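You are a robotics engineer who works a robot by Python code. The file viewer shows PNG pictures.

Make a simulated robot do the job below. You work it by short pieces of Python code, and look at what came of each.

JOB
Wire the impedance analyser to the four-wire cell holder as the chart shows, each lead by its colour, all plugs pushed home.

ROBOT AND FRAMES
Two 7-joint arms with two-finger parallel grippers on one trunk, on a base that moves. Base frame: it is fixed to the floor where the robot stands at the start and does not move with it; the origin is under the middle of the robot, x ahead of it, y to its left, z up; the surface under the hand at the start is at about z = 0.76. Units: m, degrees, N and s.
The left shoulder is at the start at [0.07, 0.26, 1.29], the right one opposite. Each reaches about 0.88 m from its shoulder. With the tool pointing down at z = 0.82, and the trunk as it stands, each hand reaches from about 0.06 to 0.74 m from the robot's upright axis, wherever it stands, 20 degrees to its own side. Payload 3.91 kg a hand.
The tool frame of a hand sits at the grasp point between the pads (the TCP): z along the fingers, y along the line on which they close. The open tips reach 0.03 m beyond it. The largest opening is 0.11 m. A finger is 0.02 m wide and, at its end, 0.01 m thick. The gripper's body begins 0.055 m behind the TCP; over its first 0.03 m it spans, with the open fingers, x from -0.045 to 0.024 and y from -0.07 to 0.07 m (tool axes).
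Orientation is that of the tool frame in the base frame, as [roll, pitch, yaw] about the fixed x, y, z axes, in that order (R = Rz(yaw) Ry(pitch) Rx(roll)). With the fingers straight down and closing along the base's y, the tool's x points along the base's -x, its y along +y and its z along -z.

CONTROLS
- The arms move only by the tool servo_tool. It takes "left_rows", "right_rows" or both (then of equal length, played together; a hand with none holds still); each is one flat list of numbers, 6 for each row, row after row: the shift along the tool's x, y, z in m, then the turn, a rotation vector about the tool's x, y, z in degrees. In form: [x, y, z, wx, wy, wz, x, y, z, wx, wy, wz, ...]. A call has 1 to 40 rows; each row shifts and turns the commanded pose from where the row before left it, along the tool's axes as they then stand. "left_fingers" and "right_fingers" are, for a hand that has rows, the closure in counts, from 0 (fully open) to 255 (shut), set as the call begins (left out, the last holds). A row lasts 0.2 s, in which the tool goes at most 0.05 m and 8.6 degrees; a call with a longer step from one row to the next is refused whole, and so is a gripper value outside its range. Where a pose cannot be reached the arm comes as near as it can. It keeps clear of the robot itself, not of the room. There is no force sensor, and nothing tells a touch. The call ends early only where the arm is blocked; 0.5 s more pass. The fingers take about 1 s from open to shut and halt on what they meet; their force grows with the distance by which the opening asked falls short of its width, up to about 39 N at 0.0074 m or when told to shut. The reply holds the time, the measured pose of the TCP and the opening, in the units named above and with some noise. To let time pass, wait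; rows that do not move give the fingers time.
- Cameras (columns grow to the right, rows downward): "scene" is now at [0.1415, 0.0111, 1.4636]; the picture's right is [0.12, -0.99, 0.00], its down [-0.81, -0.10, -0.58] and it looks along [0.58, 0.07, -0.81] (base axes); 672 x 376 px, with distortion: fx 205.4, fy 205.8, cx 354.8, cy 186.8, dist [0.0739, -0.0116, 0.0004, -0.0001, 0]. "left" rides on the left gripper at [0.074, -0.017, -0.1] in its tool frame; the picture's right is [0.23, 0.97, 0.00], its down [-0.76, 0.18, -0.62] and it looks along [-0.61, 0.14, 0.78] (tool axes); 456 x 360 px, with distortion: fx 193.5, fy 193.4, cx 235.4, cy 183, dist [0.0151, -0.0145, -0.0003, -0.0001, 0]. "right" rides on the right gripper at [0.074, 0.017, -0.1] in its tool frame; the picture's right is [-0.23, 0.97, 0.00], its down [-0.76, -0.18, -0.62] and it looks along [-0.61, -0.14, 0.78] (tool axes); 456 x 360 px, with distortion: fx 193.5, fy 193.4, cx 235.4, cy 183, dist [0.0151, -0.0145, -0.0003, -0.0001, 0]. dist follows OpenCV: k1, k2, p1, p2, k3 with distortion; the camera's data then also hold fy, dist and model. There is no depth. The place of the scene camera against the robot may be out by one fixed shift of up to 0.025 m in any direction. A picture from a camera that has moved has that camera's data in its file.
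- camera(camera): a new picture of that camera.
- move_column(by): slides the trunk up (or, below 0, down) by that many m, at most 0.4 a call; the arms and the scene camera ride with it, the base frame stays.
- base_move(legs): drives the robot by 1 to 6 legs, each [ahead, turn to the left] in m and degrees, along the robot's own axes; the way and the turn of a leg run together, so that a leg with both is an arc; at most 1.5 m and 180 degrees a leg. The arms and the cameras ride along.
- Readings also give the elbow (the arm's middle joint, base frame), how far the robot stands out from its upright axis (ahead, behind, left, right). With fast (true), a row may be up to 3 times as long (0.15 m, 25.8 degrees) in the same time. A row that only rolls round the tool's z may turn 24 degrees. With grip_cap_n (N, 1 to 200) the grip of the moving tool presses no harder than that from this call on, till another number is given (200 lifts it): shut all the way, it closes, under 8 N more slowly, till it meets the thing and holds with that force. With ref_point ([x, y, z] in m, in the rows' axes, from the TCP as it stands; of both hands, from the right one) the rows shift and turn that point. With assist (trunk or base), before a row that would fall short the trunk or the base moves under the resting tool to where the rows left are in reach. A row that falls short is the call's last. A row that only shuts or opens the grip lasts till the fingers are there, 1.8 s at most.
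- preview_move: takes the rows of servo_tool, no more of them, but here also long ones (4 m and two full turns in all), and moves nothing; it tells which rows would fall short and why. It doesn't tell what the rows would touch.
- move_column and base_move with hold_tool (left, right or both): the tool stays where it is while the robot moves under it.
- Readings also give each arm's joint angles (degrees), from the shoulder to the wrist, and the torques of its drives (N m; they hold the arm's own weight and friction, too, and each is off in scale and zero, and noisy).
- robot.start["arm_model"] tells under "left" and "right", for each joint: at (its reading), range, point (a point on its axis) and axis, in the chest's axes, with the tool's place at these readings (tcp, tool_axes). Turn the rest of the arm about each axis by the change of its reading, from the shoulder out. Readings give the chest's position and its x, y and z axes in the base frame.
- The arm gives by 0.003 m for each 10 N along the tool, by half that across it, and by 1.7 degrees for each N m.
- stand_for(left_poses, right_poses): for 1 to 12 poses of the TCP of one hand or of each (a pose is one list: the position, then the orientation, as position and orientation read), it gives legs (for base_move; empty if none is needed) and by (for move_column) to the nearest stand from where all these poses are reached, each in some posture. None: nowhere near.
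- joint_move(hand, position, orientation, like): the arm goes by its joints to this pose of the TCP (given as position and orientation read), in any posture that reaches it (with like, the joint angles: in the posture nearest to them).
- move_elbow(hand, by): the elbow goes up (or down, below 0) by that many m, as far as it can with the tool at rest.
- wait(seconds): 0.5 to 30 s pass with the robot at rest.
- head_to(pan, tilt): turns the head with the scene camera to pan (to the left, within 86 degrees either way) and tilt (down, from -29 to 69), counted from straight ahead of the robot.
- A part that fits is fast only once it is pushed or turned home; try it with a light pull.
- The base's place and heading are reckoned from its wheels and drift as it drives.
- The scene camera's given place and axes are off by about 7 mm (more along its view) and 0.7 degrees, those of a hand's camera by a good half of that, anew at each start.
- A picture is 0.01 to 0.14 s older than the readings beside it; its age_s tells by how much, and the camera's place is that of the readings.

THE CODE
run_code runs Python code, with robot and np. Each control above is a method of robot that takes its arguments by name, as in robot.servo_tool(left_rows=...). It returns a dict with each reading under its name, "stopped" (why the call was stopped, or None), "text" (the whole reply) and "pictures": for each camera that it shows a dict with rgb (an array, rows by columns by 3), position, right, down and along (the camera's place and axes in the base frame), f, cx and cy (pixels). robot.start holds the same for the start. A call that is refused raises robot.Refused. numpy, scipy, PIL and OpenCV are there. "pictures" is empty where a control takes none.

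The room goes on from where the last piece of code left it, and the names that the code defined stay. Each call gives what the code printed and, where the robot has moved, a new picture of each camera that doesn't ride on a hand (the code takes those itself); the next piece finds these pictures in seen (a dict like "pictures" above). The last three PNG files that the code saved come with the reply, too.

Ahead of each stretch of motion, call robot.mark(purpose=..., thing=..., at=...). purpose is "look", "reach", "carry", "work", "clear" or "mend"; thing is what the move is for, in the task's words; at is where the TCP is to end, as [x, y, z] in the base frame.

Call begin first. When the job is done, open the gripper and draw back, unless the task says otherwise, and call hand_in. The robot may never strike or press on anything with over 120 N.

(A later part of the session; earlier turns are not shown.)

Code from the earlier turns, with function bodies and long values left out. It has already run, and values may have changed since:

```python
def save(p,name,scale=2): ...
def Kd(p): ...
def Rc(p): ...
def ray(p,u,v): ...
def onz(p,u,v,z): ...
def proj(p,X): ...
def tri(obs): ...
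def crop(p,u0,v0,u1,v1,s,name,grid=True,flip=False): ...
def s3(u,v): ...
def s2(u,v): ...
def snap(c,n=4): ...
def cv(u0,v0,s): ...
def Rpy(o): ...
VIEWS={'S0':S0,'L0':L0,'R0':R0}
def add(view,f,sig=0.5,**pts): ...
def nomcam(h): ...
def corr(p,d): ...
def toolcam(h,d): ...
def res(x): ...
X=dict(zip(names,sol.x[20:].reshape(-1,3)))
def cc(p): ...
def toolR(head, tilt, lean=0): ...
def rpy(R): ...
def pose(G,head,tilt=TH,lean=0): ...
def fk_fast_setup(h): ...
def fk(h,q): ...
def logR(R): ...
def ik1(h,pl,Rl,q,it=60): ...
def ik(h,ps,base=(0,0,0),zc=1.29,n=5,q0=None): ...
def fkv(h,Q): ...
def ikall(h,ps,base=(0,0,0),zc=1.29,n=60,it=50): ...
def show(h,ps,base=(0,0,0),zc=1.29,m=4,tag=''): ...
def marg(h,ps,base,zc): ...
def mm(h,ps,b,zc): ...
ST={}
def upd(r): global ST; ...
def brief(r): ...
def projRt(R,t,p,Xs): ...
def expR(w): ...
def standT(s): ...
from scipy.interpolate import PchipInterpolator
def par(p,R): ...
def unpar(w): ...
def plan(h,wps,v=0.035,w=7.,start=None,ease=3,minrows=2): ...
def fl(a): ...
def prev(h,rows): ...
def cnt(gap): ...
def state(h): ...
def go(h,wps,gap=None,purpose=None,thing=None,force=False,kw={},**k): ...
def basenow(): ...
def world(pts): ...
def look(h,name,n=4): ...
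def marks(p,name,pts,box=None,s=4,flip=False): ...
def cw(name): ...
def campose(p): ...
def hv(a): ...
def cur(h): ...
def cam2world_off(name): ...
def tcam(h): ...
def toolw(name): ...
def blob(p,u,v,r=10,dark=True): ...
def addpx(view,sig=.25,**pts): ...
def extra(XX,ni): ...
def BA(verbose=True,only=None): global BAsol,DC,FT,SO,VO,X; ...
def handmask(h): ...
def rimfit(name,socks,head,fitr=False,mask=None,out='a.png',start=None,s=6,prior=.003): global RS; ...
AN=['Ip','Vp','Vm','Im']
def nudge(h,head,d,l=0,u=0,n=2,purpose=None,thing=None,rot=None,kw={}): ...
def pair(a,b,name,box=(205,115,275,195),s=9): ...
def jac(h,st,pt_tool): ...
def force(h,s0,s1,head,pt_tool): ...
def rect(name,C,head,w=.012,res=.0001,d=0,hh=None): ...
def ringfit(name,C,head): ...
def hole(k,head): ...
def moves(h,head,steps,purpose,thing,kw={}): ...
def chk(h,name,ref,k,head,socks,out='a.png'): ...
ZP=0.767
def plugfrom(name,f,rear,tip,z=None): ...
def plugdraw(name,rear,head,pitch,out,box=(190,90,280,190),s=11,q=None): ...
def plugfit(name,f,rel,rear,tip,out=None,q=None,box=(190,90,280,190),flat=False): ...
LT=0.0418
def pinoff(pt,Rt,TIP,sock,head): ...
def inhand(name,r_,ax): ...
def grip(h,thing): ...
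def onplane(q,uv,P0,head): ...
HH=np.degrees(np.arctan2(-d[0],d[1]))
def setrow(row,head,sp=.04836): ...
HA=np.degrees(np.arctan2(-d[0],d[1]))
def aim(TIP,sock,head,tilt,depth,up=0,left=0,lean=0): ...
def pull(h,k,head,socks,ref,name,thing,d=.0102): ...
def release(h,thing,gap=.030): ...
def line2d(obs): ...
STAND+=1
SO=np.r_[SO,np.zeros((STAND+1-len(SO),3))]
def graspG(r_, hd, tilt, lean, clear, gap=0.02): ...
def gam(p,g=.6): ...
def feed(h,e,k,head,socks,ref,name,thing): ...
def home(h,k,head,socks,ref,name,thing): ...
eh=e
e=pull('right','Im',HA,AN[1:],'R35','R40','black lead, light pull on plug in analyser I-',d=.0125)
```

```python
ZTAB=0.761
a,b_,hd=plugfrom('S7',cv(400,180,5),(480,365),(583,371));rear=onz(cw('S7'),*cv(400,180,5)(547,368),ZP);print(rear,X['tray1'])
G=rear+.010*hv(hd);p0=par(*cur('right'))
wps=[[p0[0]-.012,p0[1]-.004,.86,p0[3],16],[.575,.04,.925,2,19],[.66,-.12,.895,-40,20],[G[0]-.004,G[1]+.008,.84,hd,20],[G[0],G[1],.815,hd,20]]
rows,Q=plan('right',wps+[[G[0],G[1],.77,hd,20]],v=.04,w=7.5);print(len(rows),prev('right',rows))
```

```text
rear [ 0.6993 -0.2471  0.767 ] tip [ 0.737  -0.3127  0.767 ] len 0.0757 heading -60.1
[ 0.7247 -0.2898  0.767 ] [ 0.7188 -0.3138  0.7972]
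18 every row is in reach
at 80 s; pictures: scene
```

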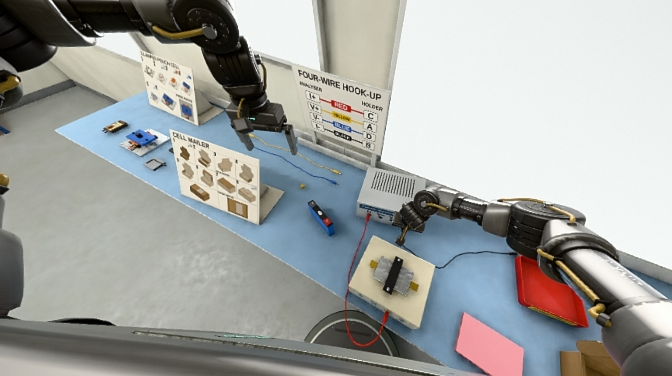

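```python
wps=[[p0[0]-.012,p0[1]-.004,.86,p0[3],16],[.575,.04,.925,2,19],[.66,-.12,.895,-40,20],[G[0]-.004,G[1]+.008,.845,hd,20],[G[0],G[1],.822,hd,20]]
go('right',wps,purpose='reach',thing='black lead, other plug',v=.04,w=7.5)
R42=look('right','R42');crop(gam(R42,.7),130,50,310,200,7,'a.png');crop(R42,0,0,456,260,3,'b.png')
```

```text
17 rows
right G [  0.73    -0.2964   0.8245 -60.3462  20.1109  -0.2094] gap 0.0297 q [18.3, 23.2, 7.5, 59.1, -0.8, -75.1, 72.0] elbow [0.3904, -0.2624, 1.0976] chest z 1.415 stopped None t 86.3
at 86 s; pictures: scene, a.png, b.png
```

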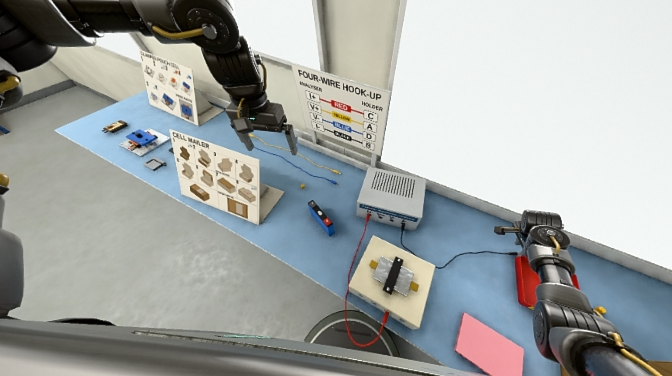

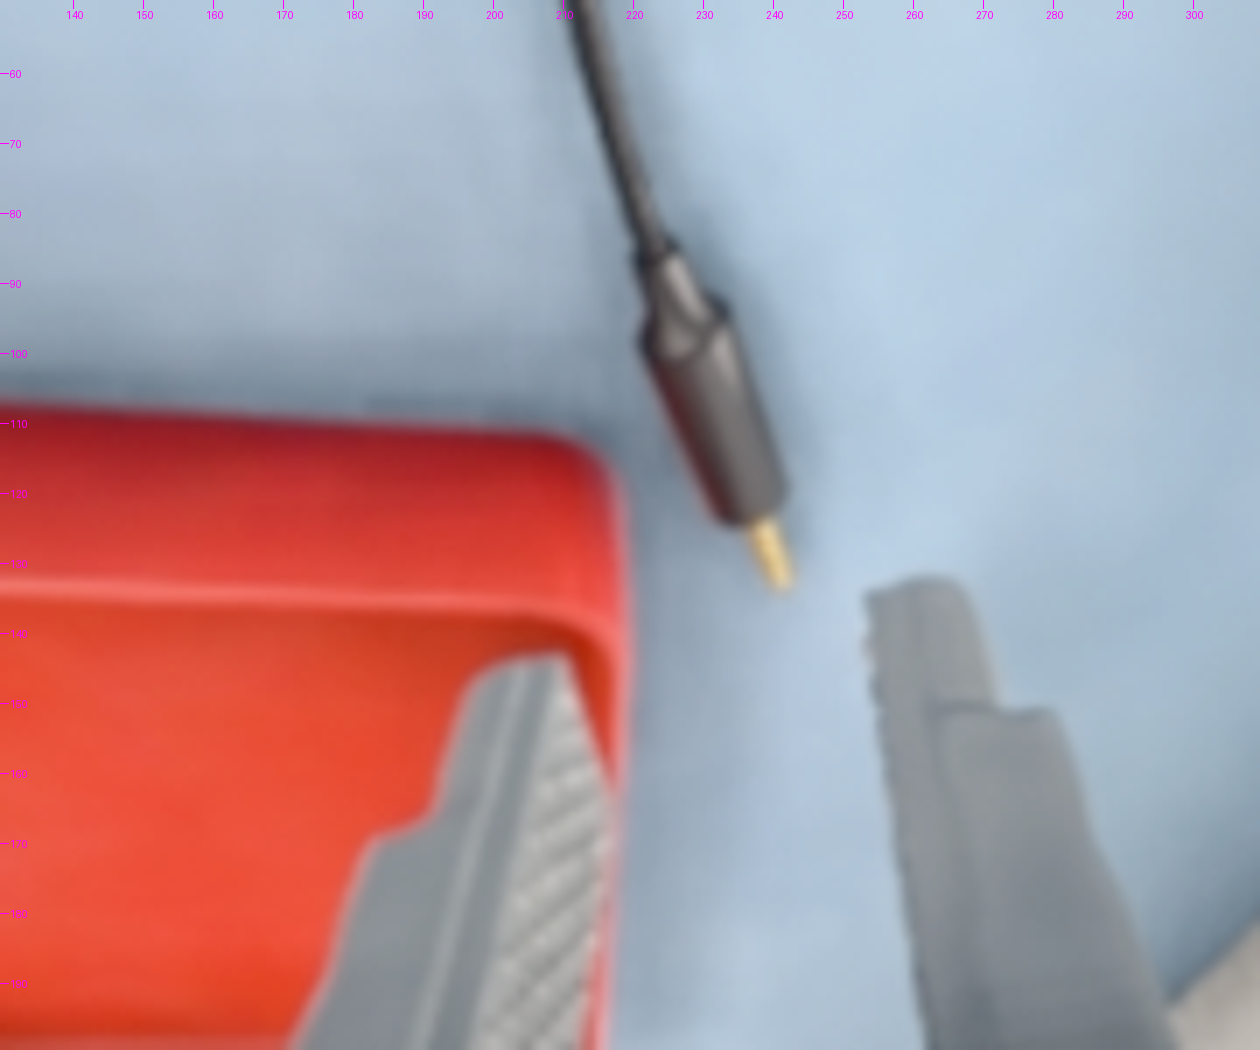

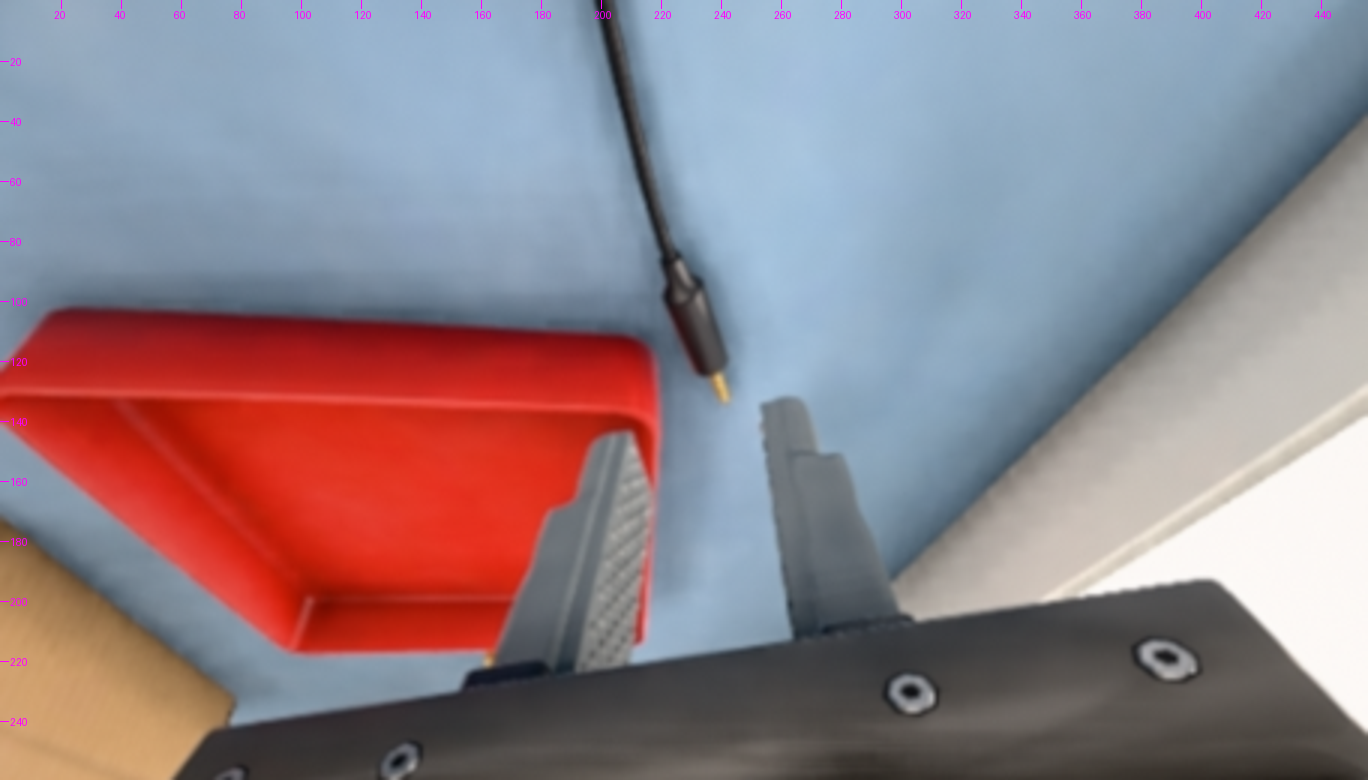

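```python
f=cv(130,50,7)
r_,ax,hd,ph=plugfit('R42',f,(656,252),(684,327),(782,578))
q=cw('R42');B=np.stack([hv(hd),hv(hd+90)],1)
print('foot outline (along, left) from plug rear')
for xy in [(0,402),(300,419),(500,431),(560,438),(595,455),(615,485)]:print(((onz(q,*f(*xy),.762)-r_)@B).round(4))
for z in (.793,.797):
  print('rim',z)
  for xy in [(0,580),(300,592),(510,600),(570,608),(612,630),(632,665),(625,800),(610,1000)]:print(((onz(q,*f(*xy),z)-r_)@B).round(4))
```

```text
rear [ 0.7267 -0.2917  0.767 ] heading -55.4 pitch 1.2 res [-0.1 -0.1  0.1  0.1 -0.  -0. ]
foot outline (along, left) from plug rear
[-0.0166 -0.0846]
[-0.0016 -0.0517]
[ 0.0089 -0.0287]
[ 0.0127 -0.0218]
[ 0.0168 -0.0186]
[ 0.0224 -0.0179]
rim 0.793
[-0.0141 -0.0789]
[-0.0005 -0.049 ]
[ 0.0095 -0.027 ]
[ 0.0133 -0.0208]
[ 0.0186 -0.0175]
[ 0.0253 -0.0175]
[ 0.0511 -0.0288]
[ 0.1055 -0.0533]
rim 0.797
[-0.0169 -0.0754]
[-0.0037 -0.0465]
[ 0.006  -0.0252]
[ 0.0096 -0.0193]
[ 0.0148 -0.0161]
[ 0.0212 -0.0161]
[ 0.0462 -0.0269]
[ 0.0988 -0.0507]
at 86 s; pictures: none, as the robot has not moved
```

```python
r_,ax,hd,ph=plugfit('R42',f,(656,252),(684,327),(782,578),flat=True)
G=r_+.0055*hv(hd)+.001*hv(hd+90);G[2]=.7695;zt_=toolR(hd,20)[:,2]
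go('right',[[*(G-zt_*.038),hd,20],[*(G-zt_*.016),hd,20]],gap=.017,purpose='reach',thing='black lead, other plug',v=.015)
R43=look('right','R43');crop(gam(R43,.7),190,100,280,190,12,'a.png')
```

```text
rear [ 0.7268 -0.2917  0.767 ] heading -55.5 pitch 0.0 res [-0.   0.1  0.2  0.2 -0.2 -0.5]
6 rows
right G [  0.7239  -0.291    0.7846 -55.6983  20.108    0.2557] gap 0.0166 q [19.0, 22.4, 5.6, 51.4, -1.4, -65.8, 70.1] elbow [0.3898, -0.2532, 1.0936] chest z 1.415 stopped None t 88.0
at 88 s; pictures: scene, a.png
```

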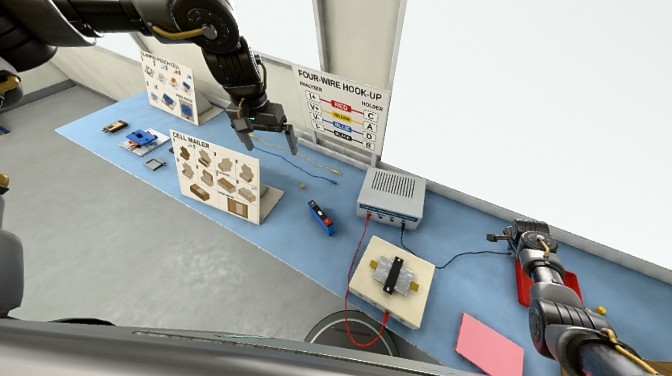

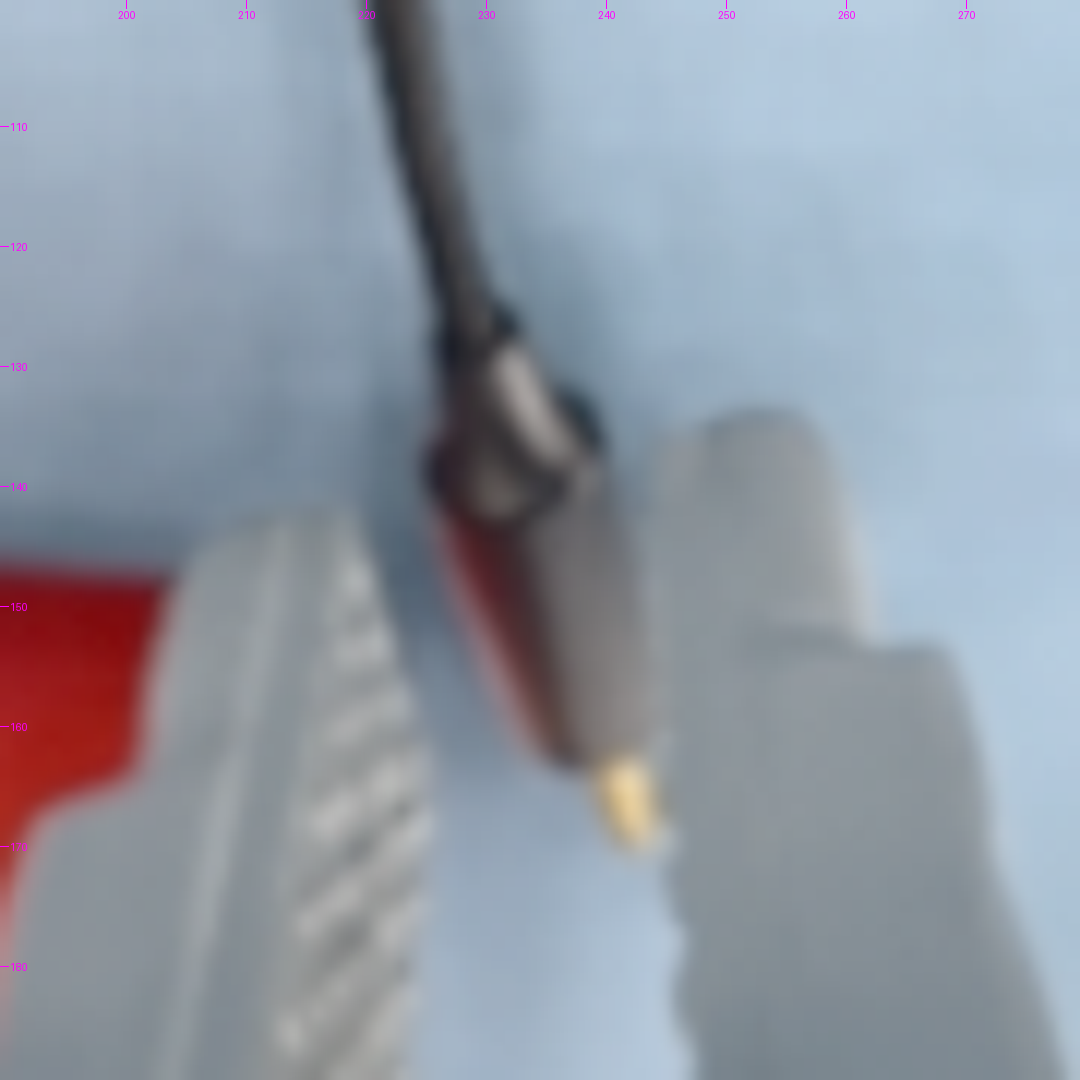

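```python
f2=cv(190,100,12)
for a,b_ in [((656,252),(477,335)),((684,327),(515,452)),((782,578),(635,826))]:print(tri([(cw('R42'),*f(*a)),(cw('R43'),*f2(*b_))]))
r_,ax,hd,ph=plugfit('R43',f2,(477,335),(515,452),(635,826),flat=True)
p_,R_=toolw('R43');print('in tool',R_.T@(r_-p_),R_.T@(r_+LT*ax-p_))
G=r_+.0058*hv(hd)+.0007*hv(hd+90);G[2]=.7695
go('right',[[*G,hd,20]],purpose='reach',thing='black lead, other plug',v=.01)
force('right',R43['st'],ST,hd,np.array([0,0,.028]))
R44=look('right','R44');crop(gam(R44,.7),190,110,280,200,12,'a.png')
```

```text
(array([ 0.7208, -0.2859,  0.764 ]), [0.0011233868212460545, 0.0011233868212460934])
(array([ 0.7264, -0.294 ,  0.7646]), [0.0010910679799991795, 0.0010910679799992354])
(array([ 0.7514, -0.3311,  0.7632]), [0.00127511276568437, 0.0012751127656843377])
rear [ 0.7246 -0.2926  0.767 ] heading -55.9 pitch 0.0 res [ 0.   0.1 -0.   0.  -0.  -0.2]
in tool [ 0.0044 -0.0004  0.0412] [-0.0349 -0.0006  0.0555]
4 rows
right G [  0.7298  -0.2974   0.7701 -55.7108  20.0018  -0.2115] gap 0.0167 q [22.2, 22.7, 4.4, 43.1, -1.0, -61.1, 69.4] elbow [0.4109, -0.2467, 1.1002] chest z 1.4145 stopped None t 89.2
hand pushes with (fwd,left,up) N [ 1.9 -0.1 -1.7] resid [ 0.75 -0.07 -0.52 -0.18  0.03 -0.01 -0.01]
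at 89 s; pictures: scene, a.png
```

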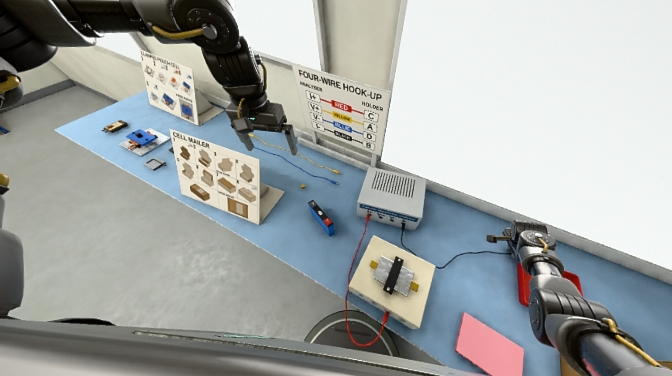

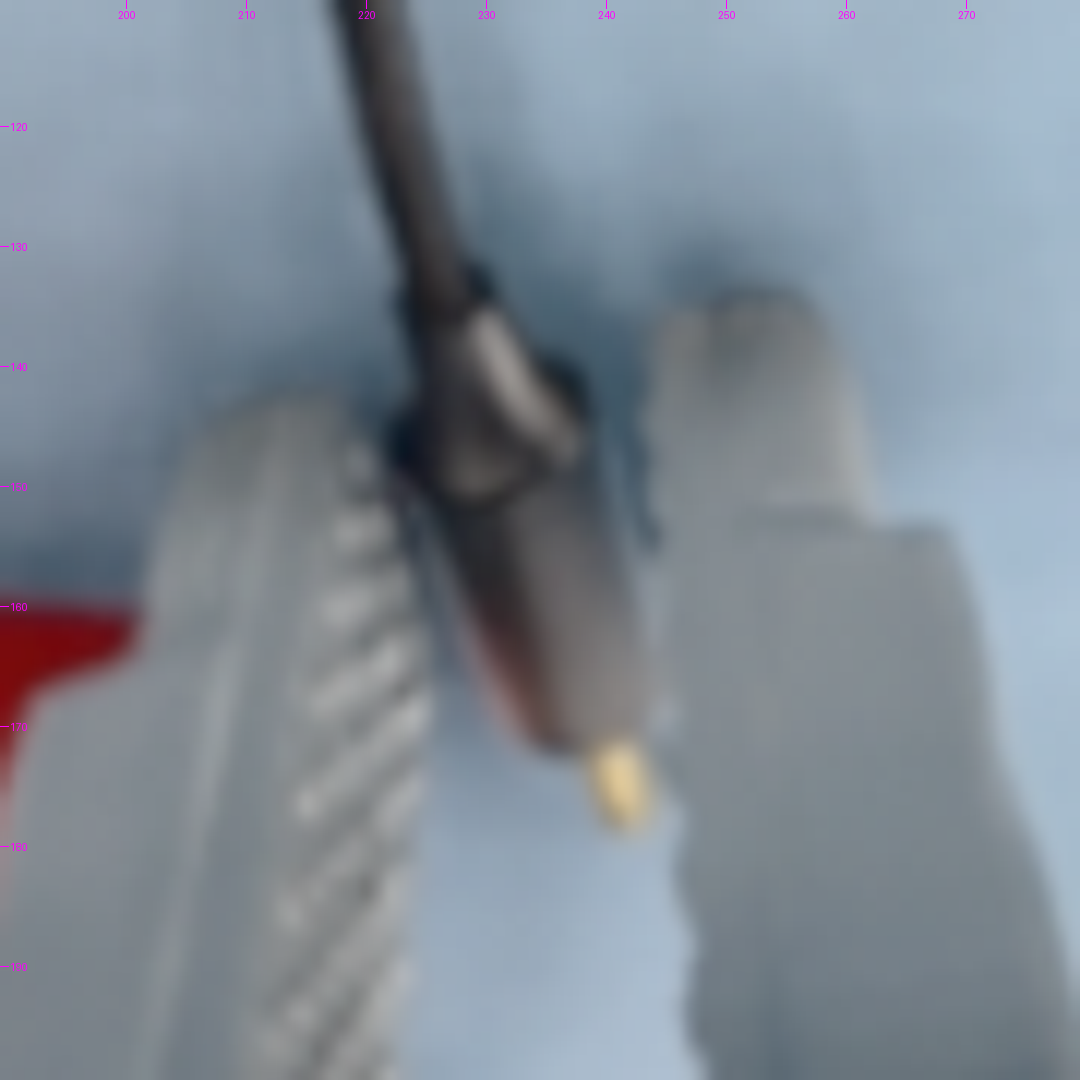

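```python
grip('right','black lead, other plug');R45=look('right','R45')
def zavg(h,names):
    zs=[]
    for n in names:
        st=VIEWS[n]['st'];zs+=[par(*campose(VIEWS[n]))[2],par(np.array(st[h+'_position']),Rpy(st[h+'_orientation']))[2]]
    return np.array(zs)
for pr_ in [('R4','R5'),('R19','R20'),('R29','R30'),('R44','R45')]:print(pr_,zavg('right',pr_),zavg('right',pr_).mean().round(4))
f3=cv(190,110,12)
r_,ax,hd,ph=plugfit('R44',f3,(446,288),(487,420),(624,805),flat=True)
TIP,REAR,THL=inhand('R44',r_,ax)
pair(gam(R44),gam(R45),'a.png')
```

```text
right G [  0.7308  -0.2973   0.7711 -55.5849  19.8596   0.0073] gap 0.0108 q [22.2, 22.7, 4.6, 43.3, -1.1, -61.0, 69.4] elbow [0.4109, -0.2467, 1.1002] chest z 1.4143 stopped None t 90.0
('R4', 'R5') [0.7702 0.7694 0.7702 0.7694] 0.7698
('R19', 'R20') [0.7705 0.7696 0.7701 0.7691] 0.7698
('R29', 'R30') [0.7724 0.7712 0.7721 0.7709] 0.7716
('R44', 'R45') [0.7701 0.7692 0.7711 0.7691] 0.7699
rear [ 0.7253 -0.2925  0.767 ] heading -56.0 pitch 0.0 res [-0.1  0.3  0.1 -0.3 -0.1 -0.1]
TIP [-0.032  -0.0013  0.0389] REAR [ 0.0073 -0.001   0.0246] level tilt 20.0
at 90 s; pictures: scene, a.png
```

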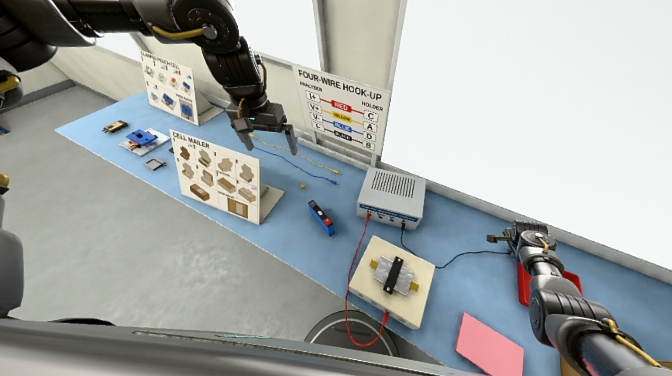

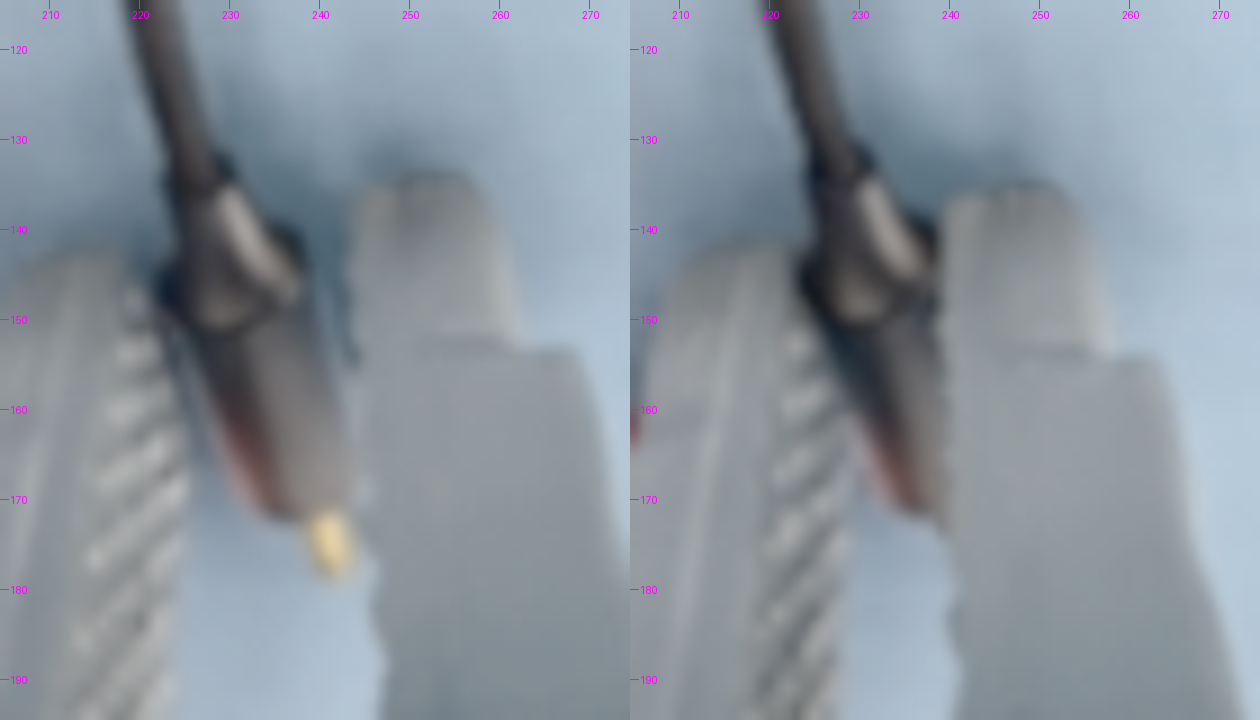

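```python
TIP=np.array([-0.0321,-0.0004,0.0393]);THL=20.
p0=par(*cur('right'));zt_=toolR(p0[3],20)[:,2]
go('right',[[*(p0[:3]-zt_*.04),p0[3],20],[.70,-.24,.88,-52,21],[.65,-.17,.945,-45,23]],purpose='carry',thing='black lead, plug to holder B',v=.03,w=6)
p,R=cur('right');robot.mark(purpose='carry',thing='black lead, plug to holder B',at=fl(p-[.08,.037,0]))
r=upd(robot.base_move(legs=[[-0.088,0]]));STAND+=1;SO=np.r_[SO,np.zeros((1,3))];print(r['stopped'],r['robot x, y, heading']);state('right')
w1=aim(TIP,hole('B',HH),HH,THL,-.007)
wps=[[.45,-.11,.955,-32,27],[.34,-.02,.94,-12,28],[.26,.045,.91,0,26],[w1[0]-.012,w1[1],.885,HH,23]]
rows,Q=plan('right',wps+[w1,aim(TIP,hole('B',HH),HH,THL,.026)],v=.035,w=7);print(len(rows),prev('right',rows))
```

```text
10 rows
right G [  0.6482  -0.1724   0.9427 -45.2728  23.0147  -0.065 ] gap 0.0108 q [7.9, 20.9, -3.0, 102.6, -3.2, -102.4, 74.8] elbow [0.328, -0.2697, 1.0702] chest z 1.4157 stopped None t 92.6
None [-0.0498, -0.0119, 24.9]
right G [  0.5715  -0.2083   0.9415 -45.2349  23.1029  -0.4998] gap 0.0108 q [8.1, 21.0, -3.1, 102.4, -3.2, -102.5, 74.8] elbow [0.2535, -0.3058, 1.0671] chest z 1.4147 stopped None t 94.3
19 every row is in reach
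at 94 s; pictures: scene
```

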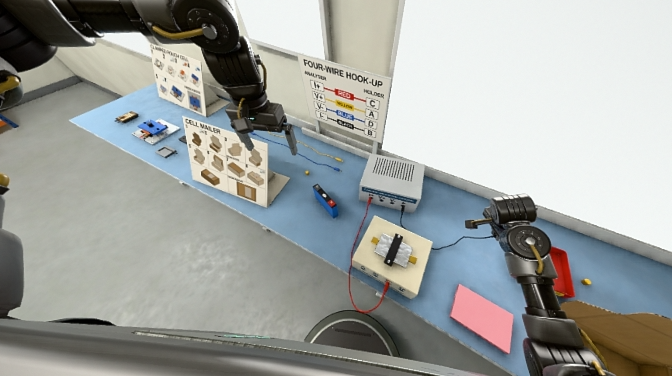

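```python
for zt,tl in [(1.02,36),(1.0,34),(.98,32)]:
    wa=[[.54,-.12,zt-.025,-38,tl-5],[.47,-.01,zt,-22,tl],[.36,.045,zt-.02,-8,tl]]
    wb=[[.27,.065,.925,2,28],[w1[0]-.012,w1[1],.875,HH,23]]
    rows,Q=plan('right',wa+wb+[w1,aim(TIP,hole('B',HH),HH,THL,.026)],v=.035,w=7);t=prev('right',rows);print(zt,len(rows),t)
    if 'every' in t:break
if 'every' in t:
    go('right',wa,purpose='carry',thing='black lead, plug to holder B',v=.03,w=6)
    S8=look('scene','S8');crop(S8,320,170,500,330,7,'a.png');R46=look('right','R46');crop(R46,0,0,456,260,3,'b.png')
```

```text
1.02 21 right hand would fall short: row 6, 7, 8, 9, 10 (row 6: joint 6 at its end (1 is at the shoulder); short by 0.022 m and 3.0 degrees; another posture of the arm reaches the last pose; with assist the robot looks for a place from which the rows are in reach)
1.0 21 right hand would fall short: row 8, 9, 10 (row 8: joint 6 at its end (1 is at the shoulder); short by 0.029 m and 4.0 degrees; another posture of the arm reaches the last pose; with assist the robot looks for a place from which the rows are in reach)
0.98 20 every row is in reach
14 rows
right G [ 0.3621  0.0444  0.9583 -8.0749 31.7209 -0.1355] gap 0.0108 q [17.0, 16.1, -58.1, 117.8, -21.7, -114.8, 109.4] elbow [0.269, -0.2371, 1.0645] chest z 1.4157 stopped None t 98.7
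at 99 s; pictures: scene, a.png, b.png
```

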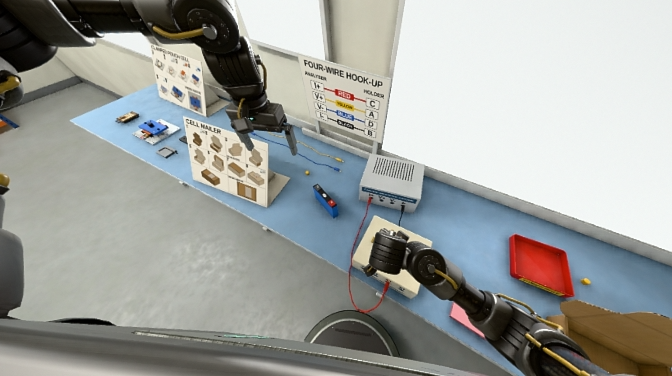

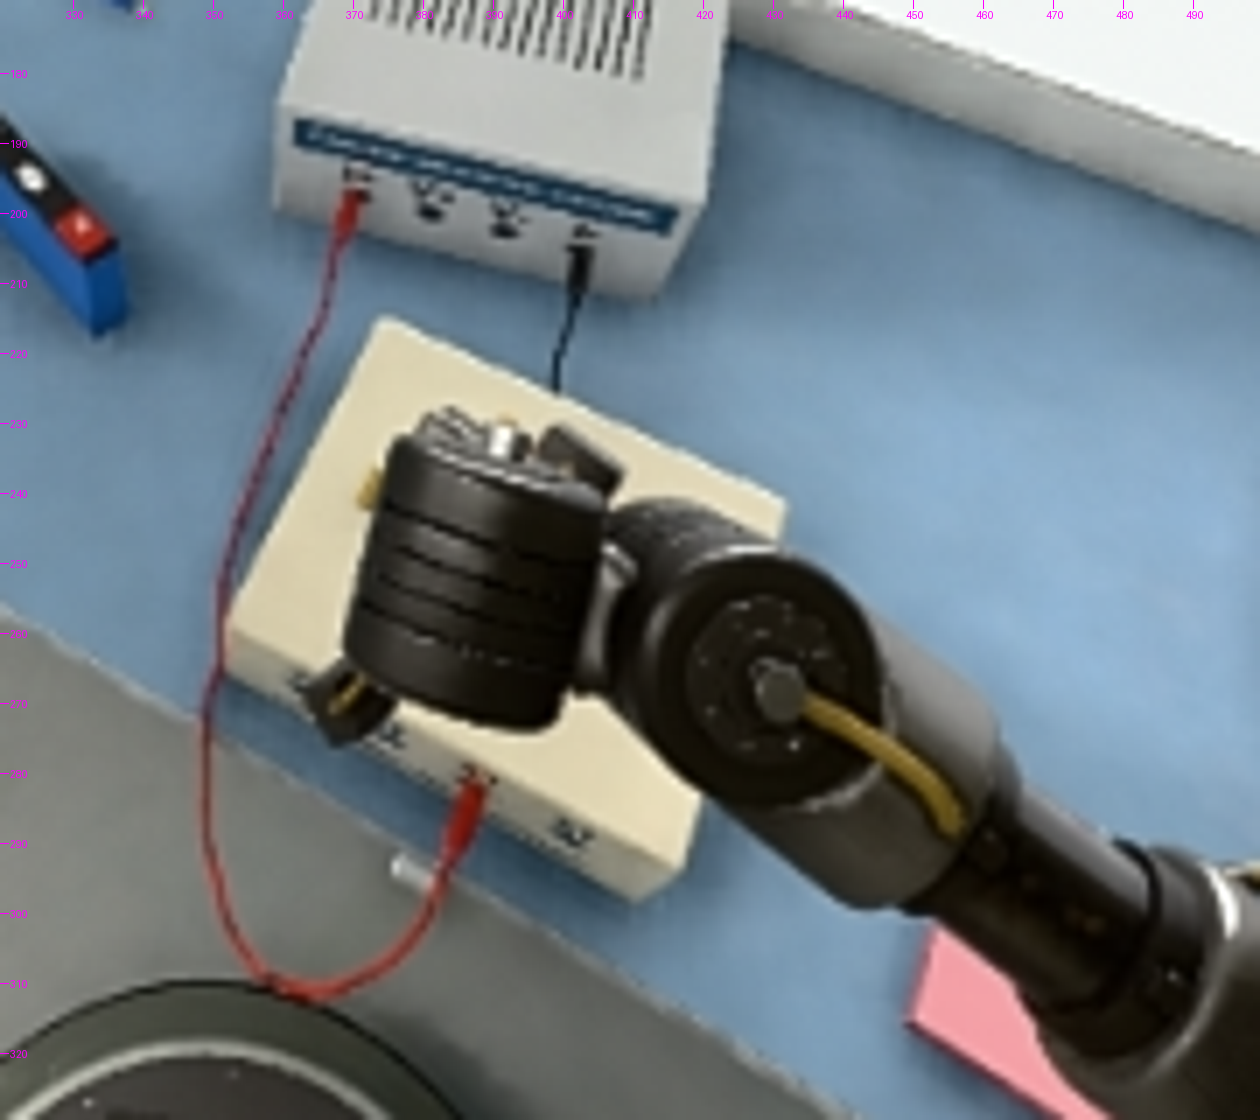

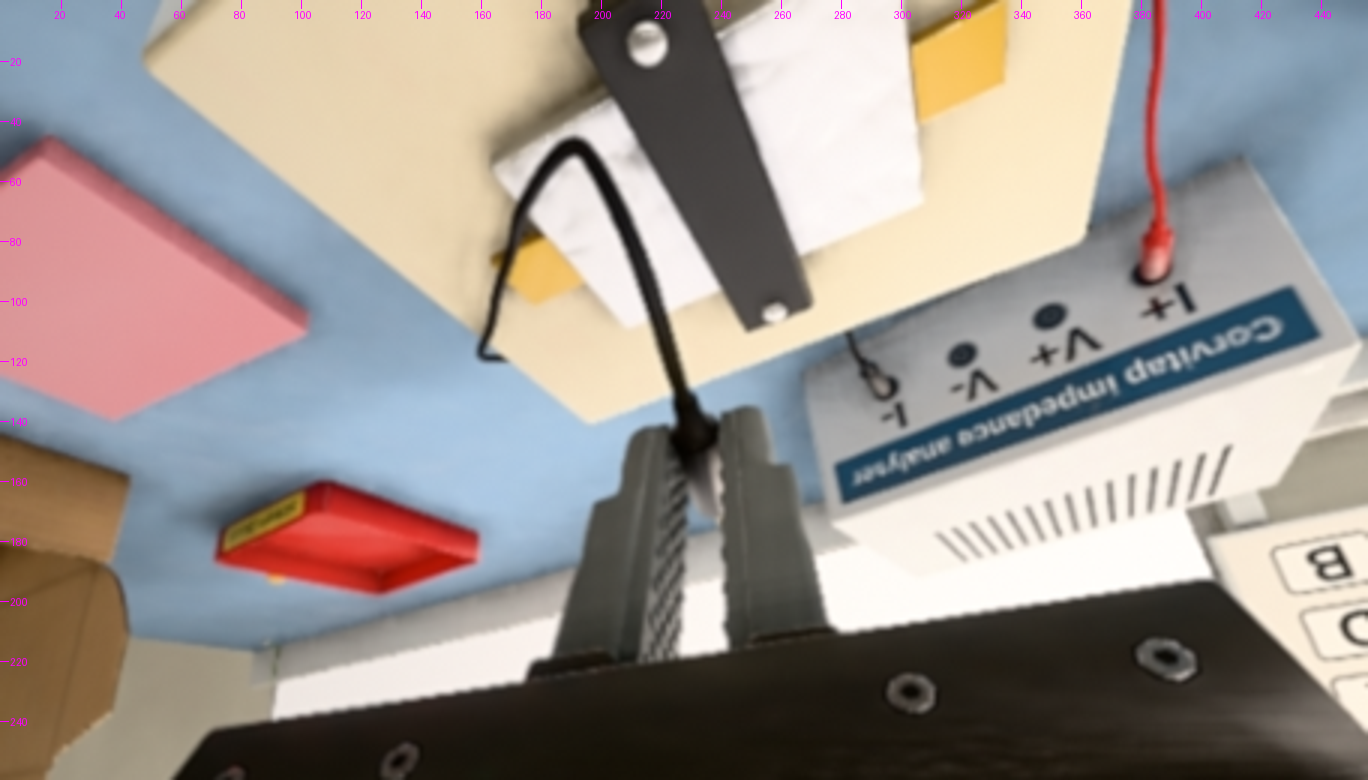

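```python
wa=[[.42,.10,.985,5,30],[.47,.175,1.0,18,28]]
go('right',wa,purpose='mend',thing='black lead, free it from the holder corner',v=.025,w=6)
force('right',R46['st'],ST,0,np.array([0,0,.028]))
S9=look('scene','S9');crop(S9,320,170,500,330,7,'a.png');R47=look('right','R47');crop(R47,0,0,456,260,3,'b.png')
```

```text
10 rows
right G [ 0.4691  0.1749  1.002  17.9885 28.4764 -0.2614] gap 0.0108 q [25.3, 1.4, -38.4, 99.3, -22.6, -98.9, 66.7] elbow [0.2872, -0.1293, 1.083] chest z 1.4157 stopped None t 101.2
hand pushes with (fwd,left,up) N [1.3 2.5 1.6] resid [ 3.41 -1.65 -0.8  -0.8   0.01 -0.11 -0.02]
at 101 s; pictures: scene, a.png, b.png
```

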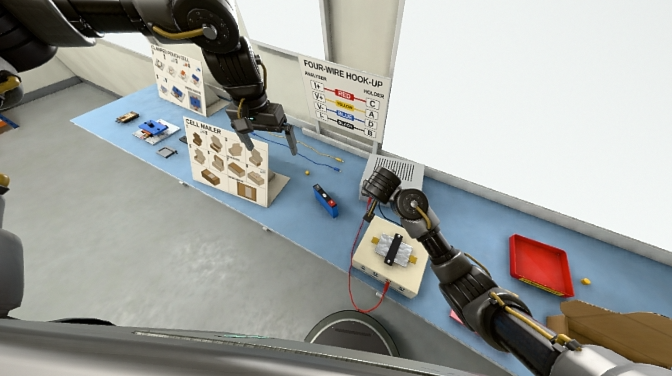

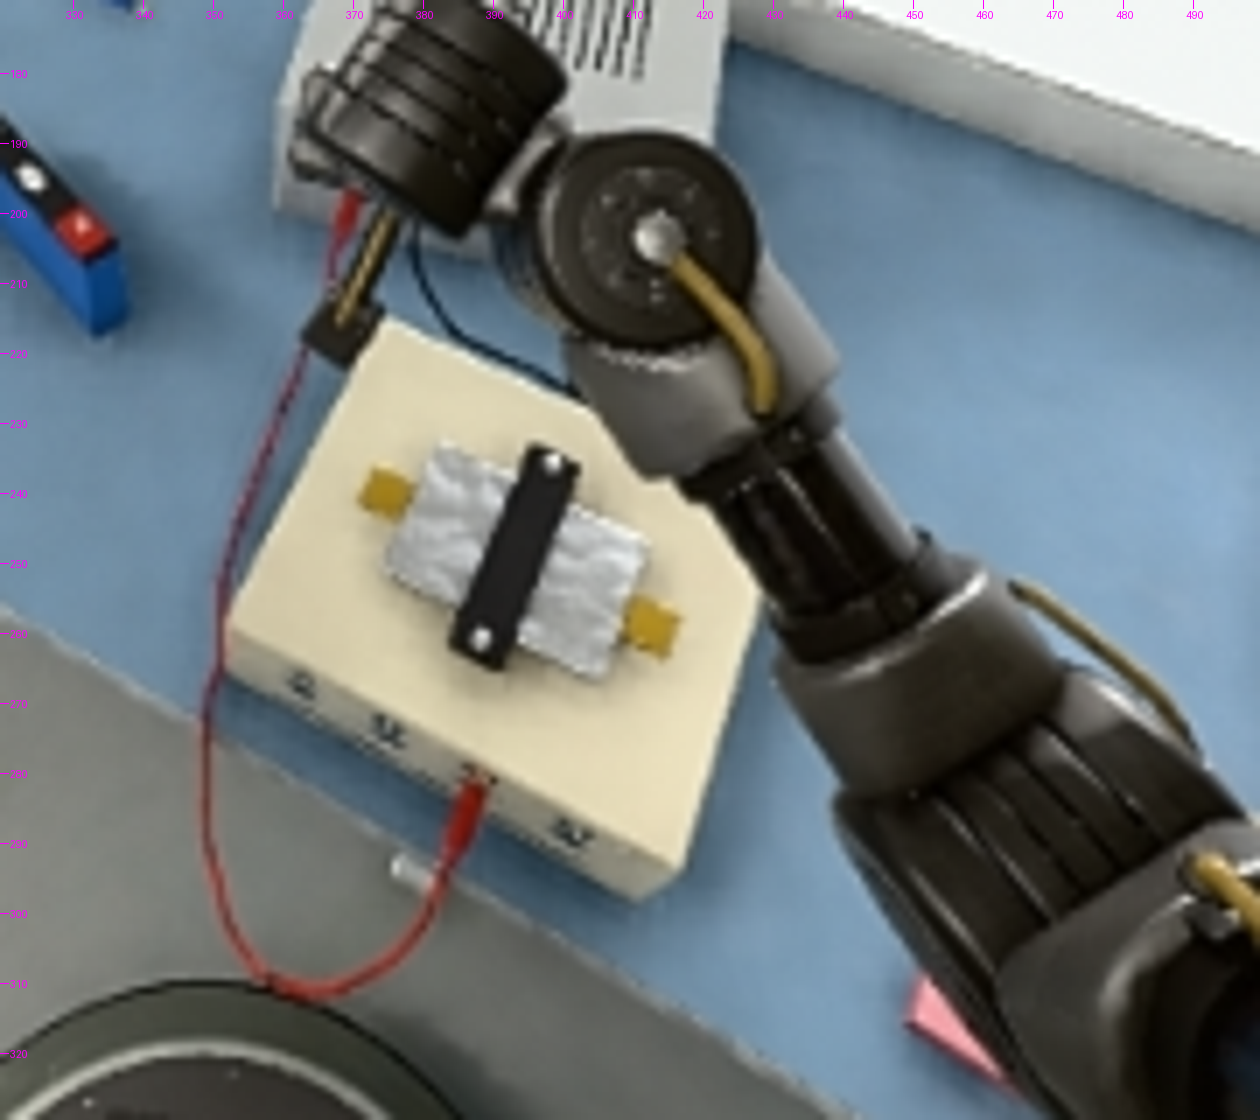

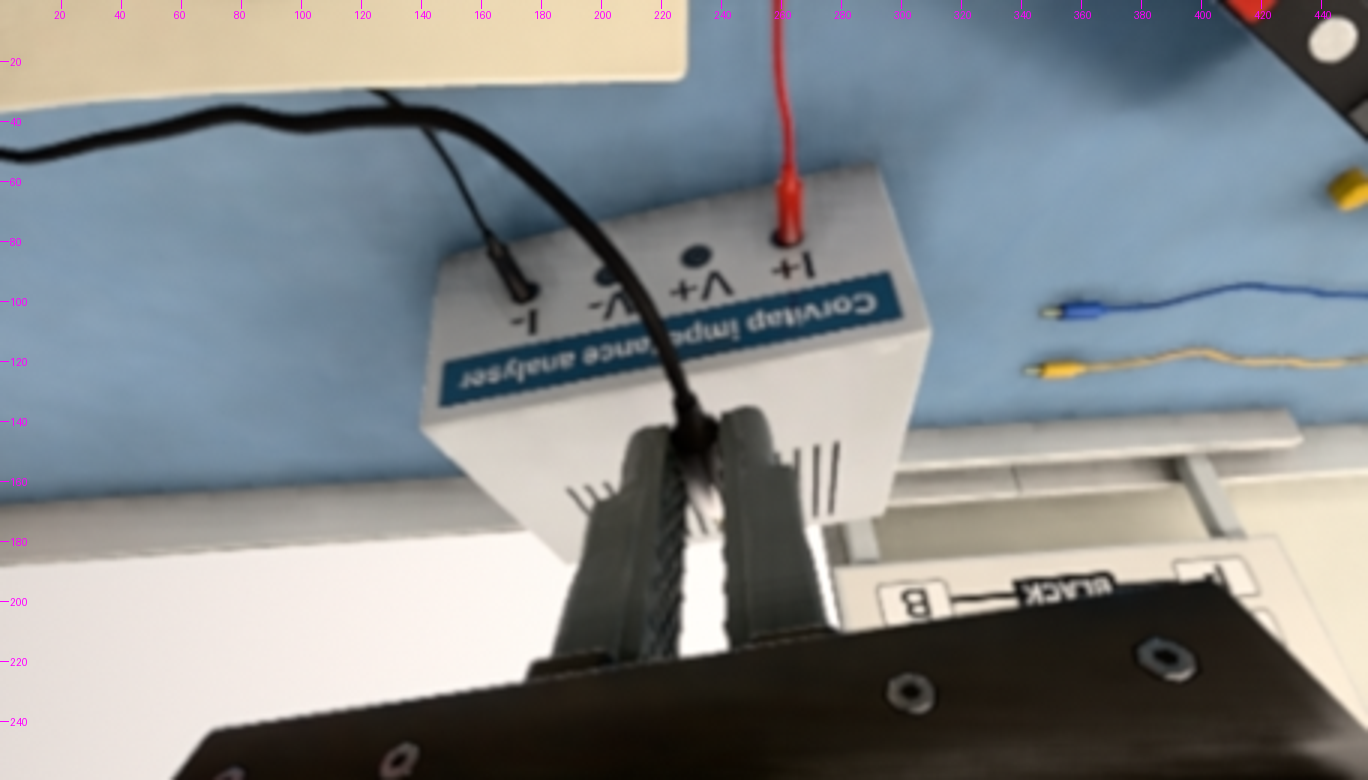

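```python
L3=look('left','L3');marks(L3,'a.png',{k:X[k] for k in ['hbr','hbl','Im','Ip','scb']},(0,0,260,200),5)
print(proj(cw('L3'),X['hbr']),proj(cw('R47'),X['hbr']),proj(cw('S9'),X['hbr']))
# triangulate the visible part of the lead
Sx=cw('S9');Rx=cw('R47');cs=[cv(320,170,7)(*xy) for xy in[(414,235),(422,285),(455,335),(510,362),(578,390)]]
cr=np.array([s3(*xy) for xy in[(683,390),(650,310),(600,235),(530,165),(450,122),(380,117),(300,122),(235,114),(150,132),(20,157)]]);cr=PchipInterpolator(np.arange(len(cr)),cr)(np.linspace(0,len(cr)-1,200))
for uv in cs:
    best=min((tri([(Sx,*uv),(Rx,*u2)]) for u2 in cr),key=lambda t:t[1][0]);print(best)
```

```text
[[-19.6235 -12.2091]] [[-9.8975 37.0148]] [[432.487  241.8402]]
(array([0.4439, 0.1654, 0.9885]), [0.00012609662896251244, 0.0001260966289625118])
(array([0.4299, 0.1516, 0.9729]), [8.8007998576063e-05, 8.800799857605159e-05])
(array([0.4194, 0.1269, 0.9632]), [2.330964795321789e-05, 2.3309647953402677e-05])
(array([0.4082, 0.0962, 0.9866]), [1.1448163009975585e-07, 1.1448163012470975e-07])
(array([0.4338, 0.0652, 0.9464]), [2.5628754646808324e-06, 2.5628754648644102e-06])
at 101 s; pictures: a.png
```

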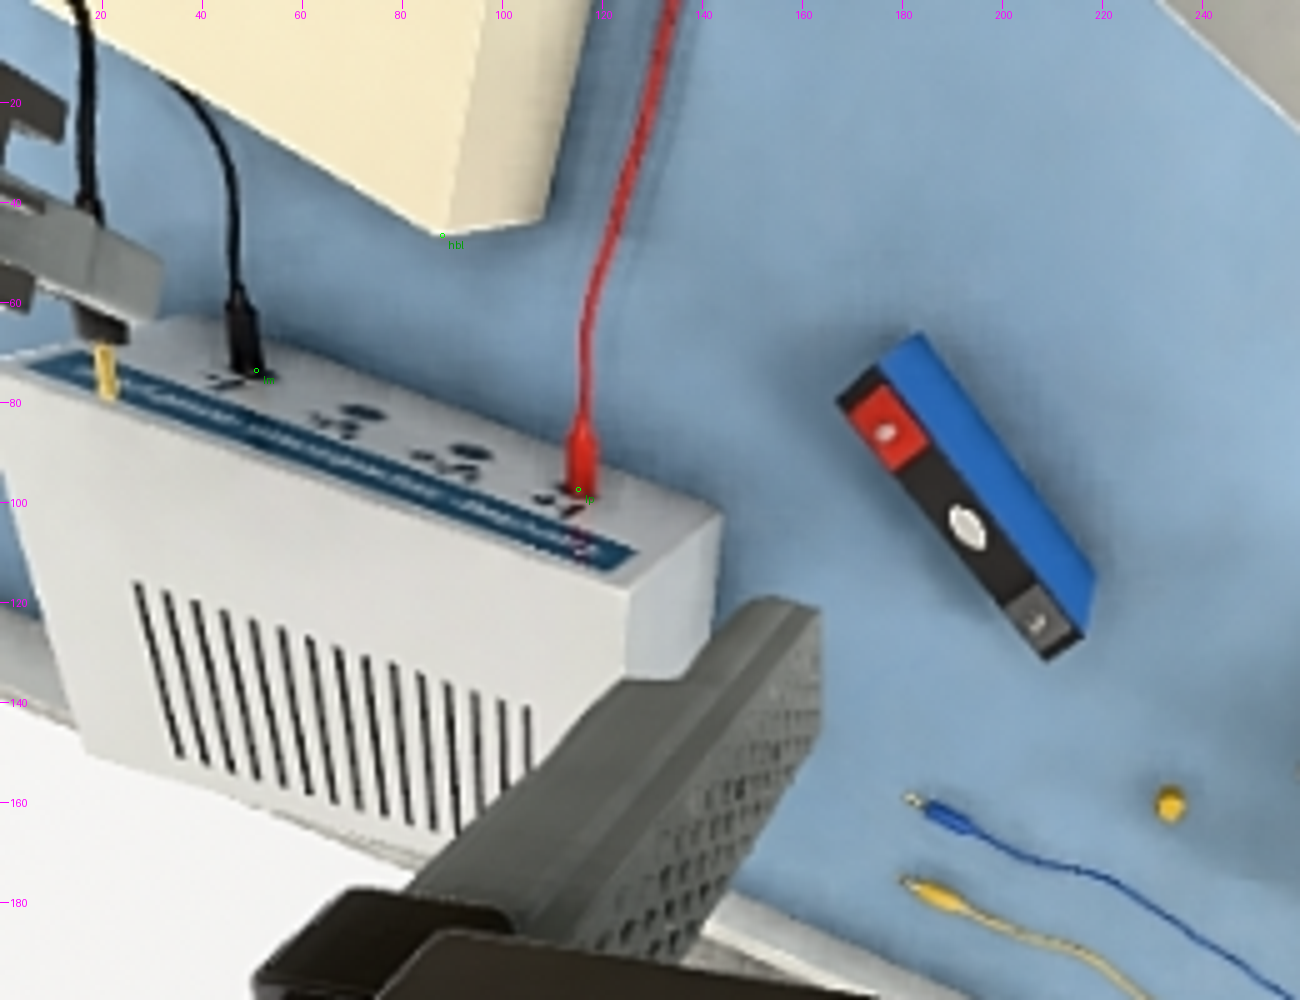

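```python
go('right',[[.465,.22,1.003,12,29],[.43,.24,.995,-2,30]],purpose='mend',thing='black lead, free it from the holder corner',v=.02,w=5)
S10=look('scene','S10');crop(S10,320,170,500,330,7,'a.png');R48=look('right','R48');crop(R48,0,0,456,260,3,'b.png');L4=look('left','L4');crop(L4,0,0,260,200,4,'c.png')
print(ST['right_joint torques'],R47['st']['right_joint torques'])
```

```text
8 rows
right G [ 0.4304  0.2384  0.994  -1.6744 30.0234  0.0904] gap 0.0108 q [35.8, -5.6, -57.9, 83.9, -10.9, -104.3, 91.9] elbow [0.3054, -0.0642, 1.1228] chest z 1.4157 stopped None t 103.1
[17.37, -7.75, 1.93, 6.64, 0.49, 0.1, 0.29] [14.46, -3.28, 0.55, 6.31, 0.42, 0.25, 0.26]
at 103 s; pictures: scene, a.png, b.png, c.png
```

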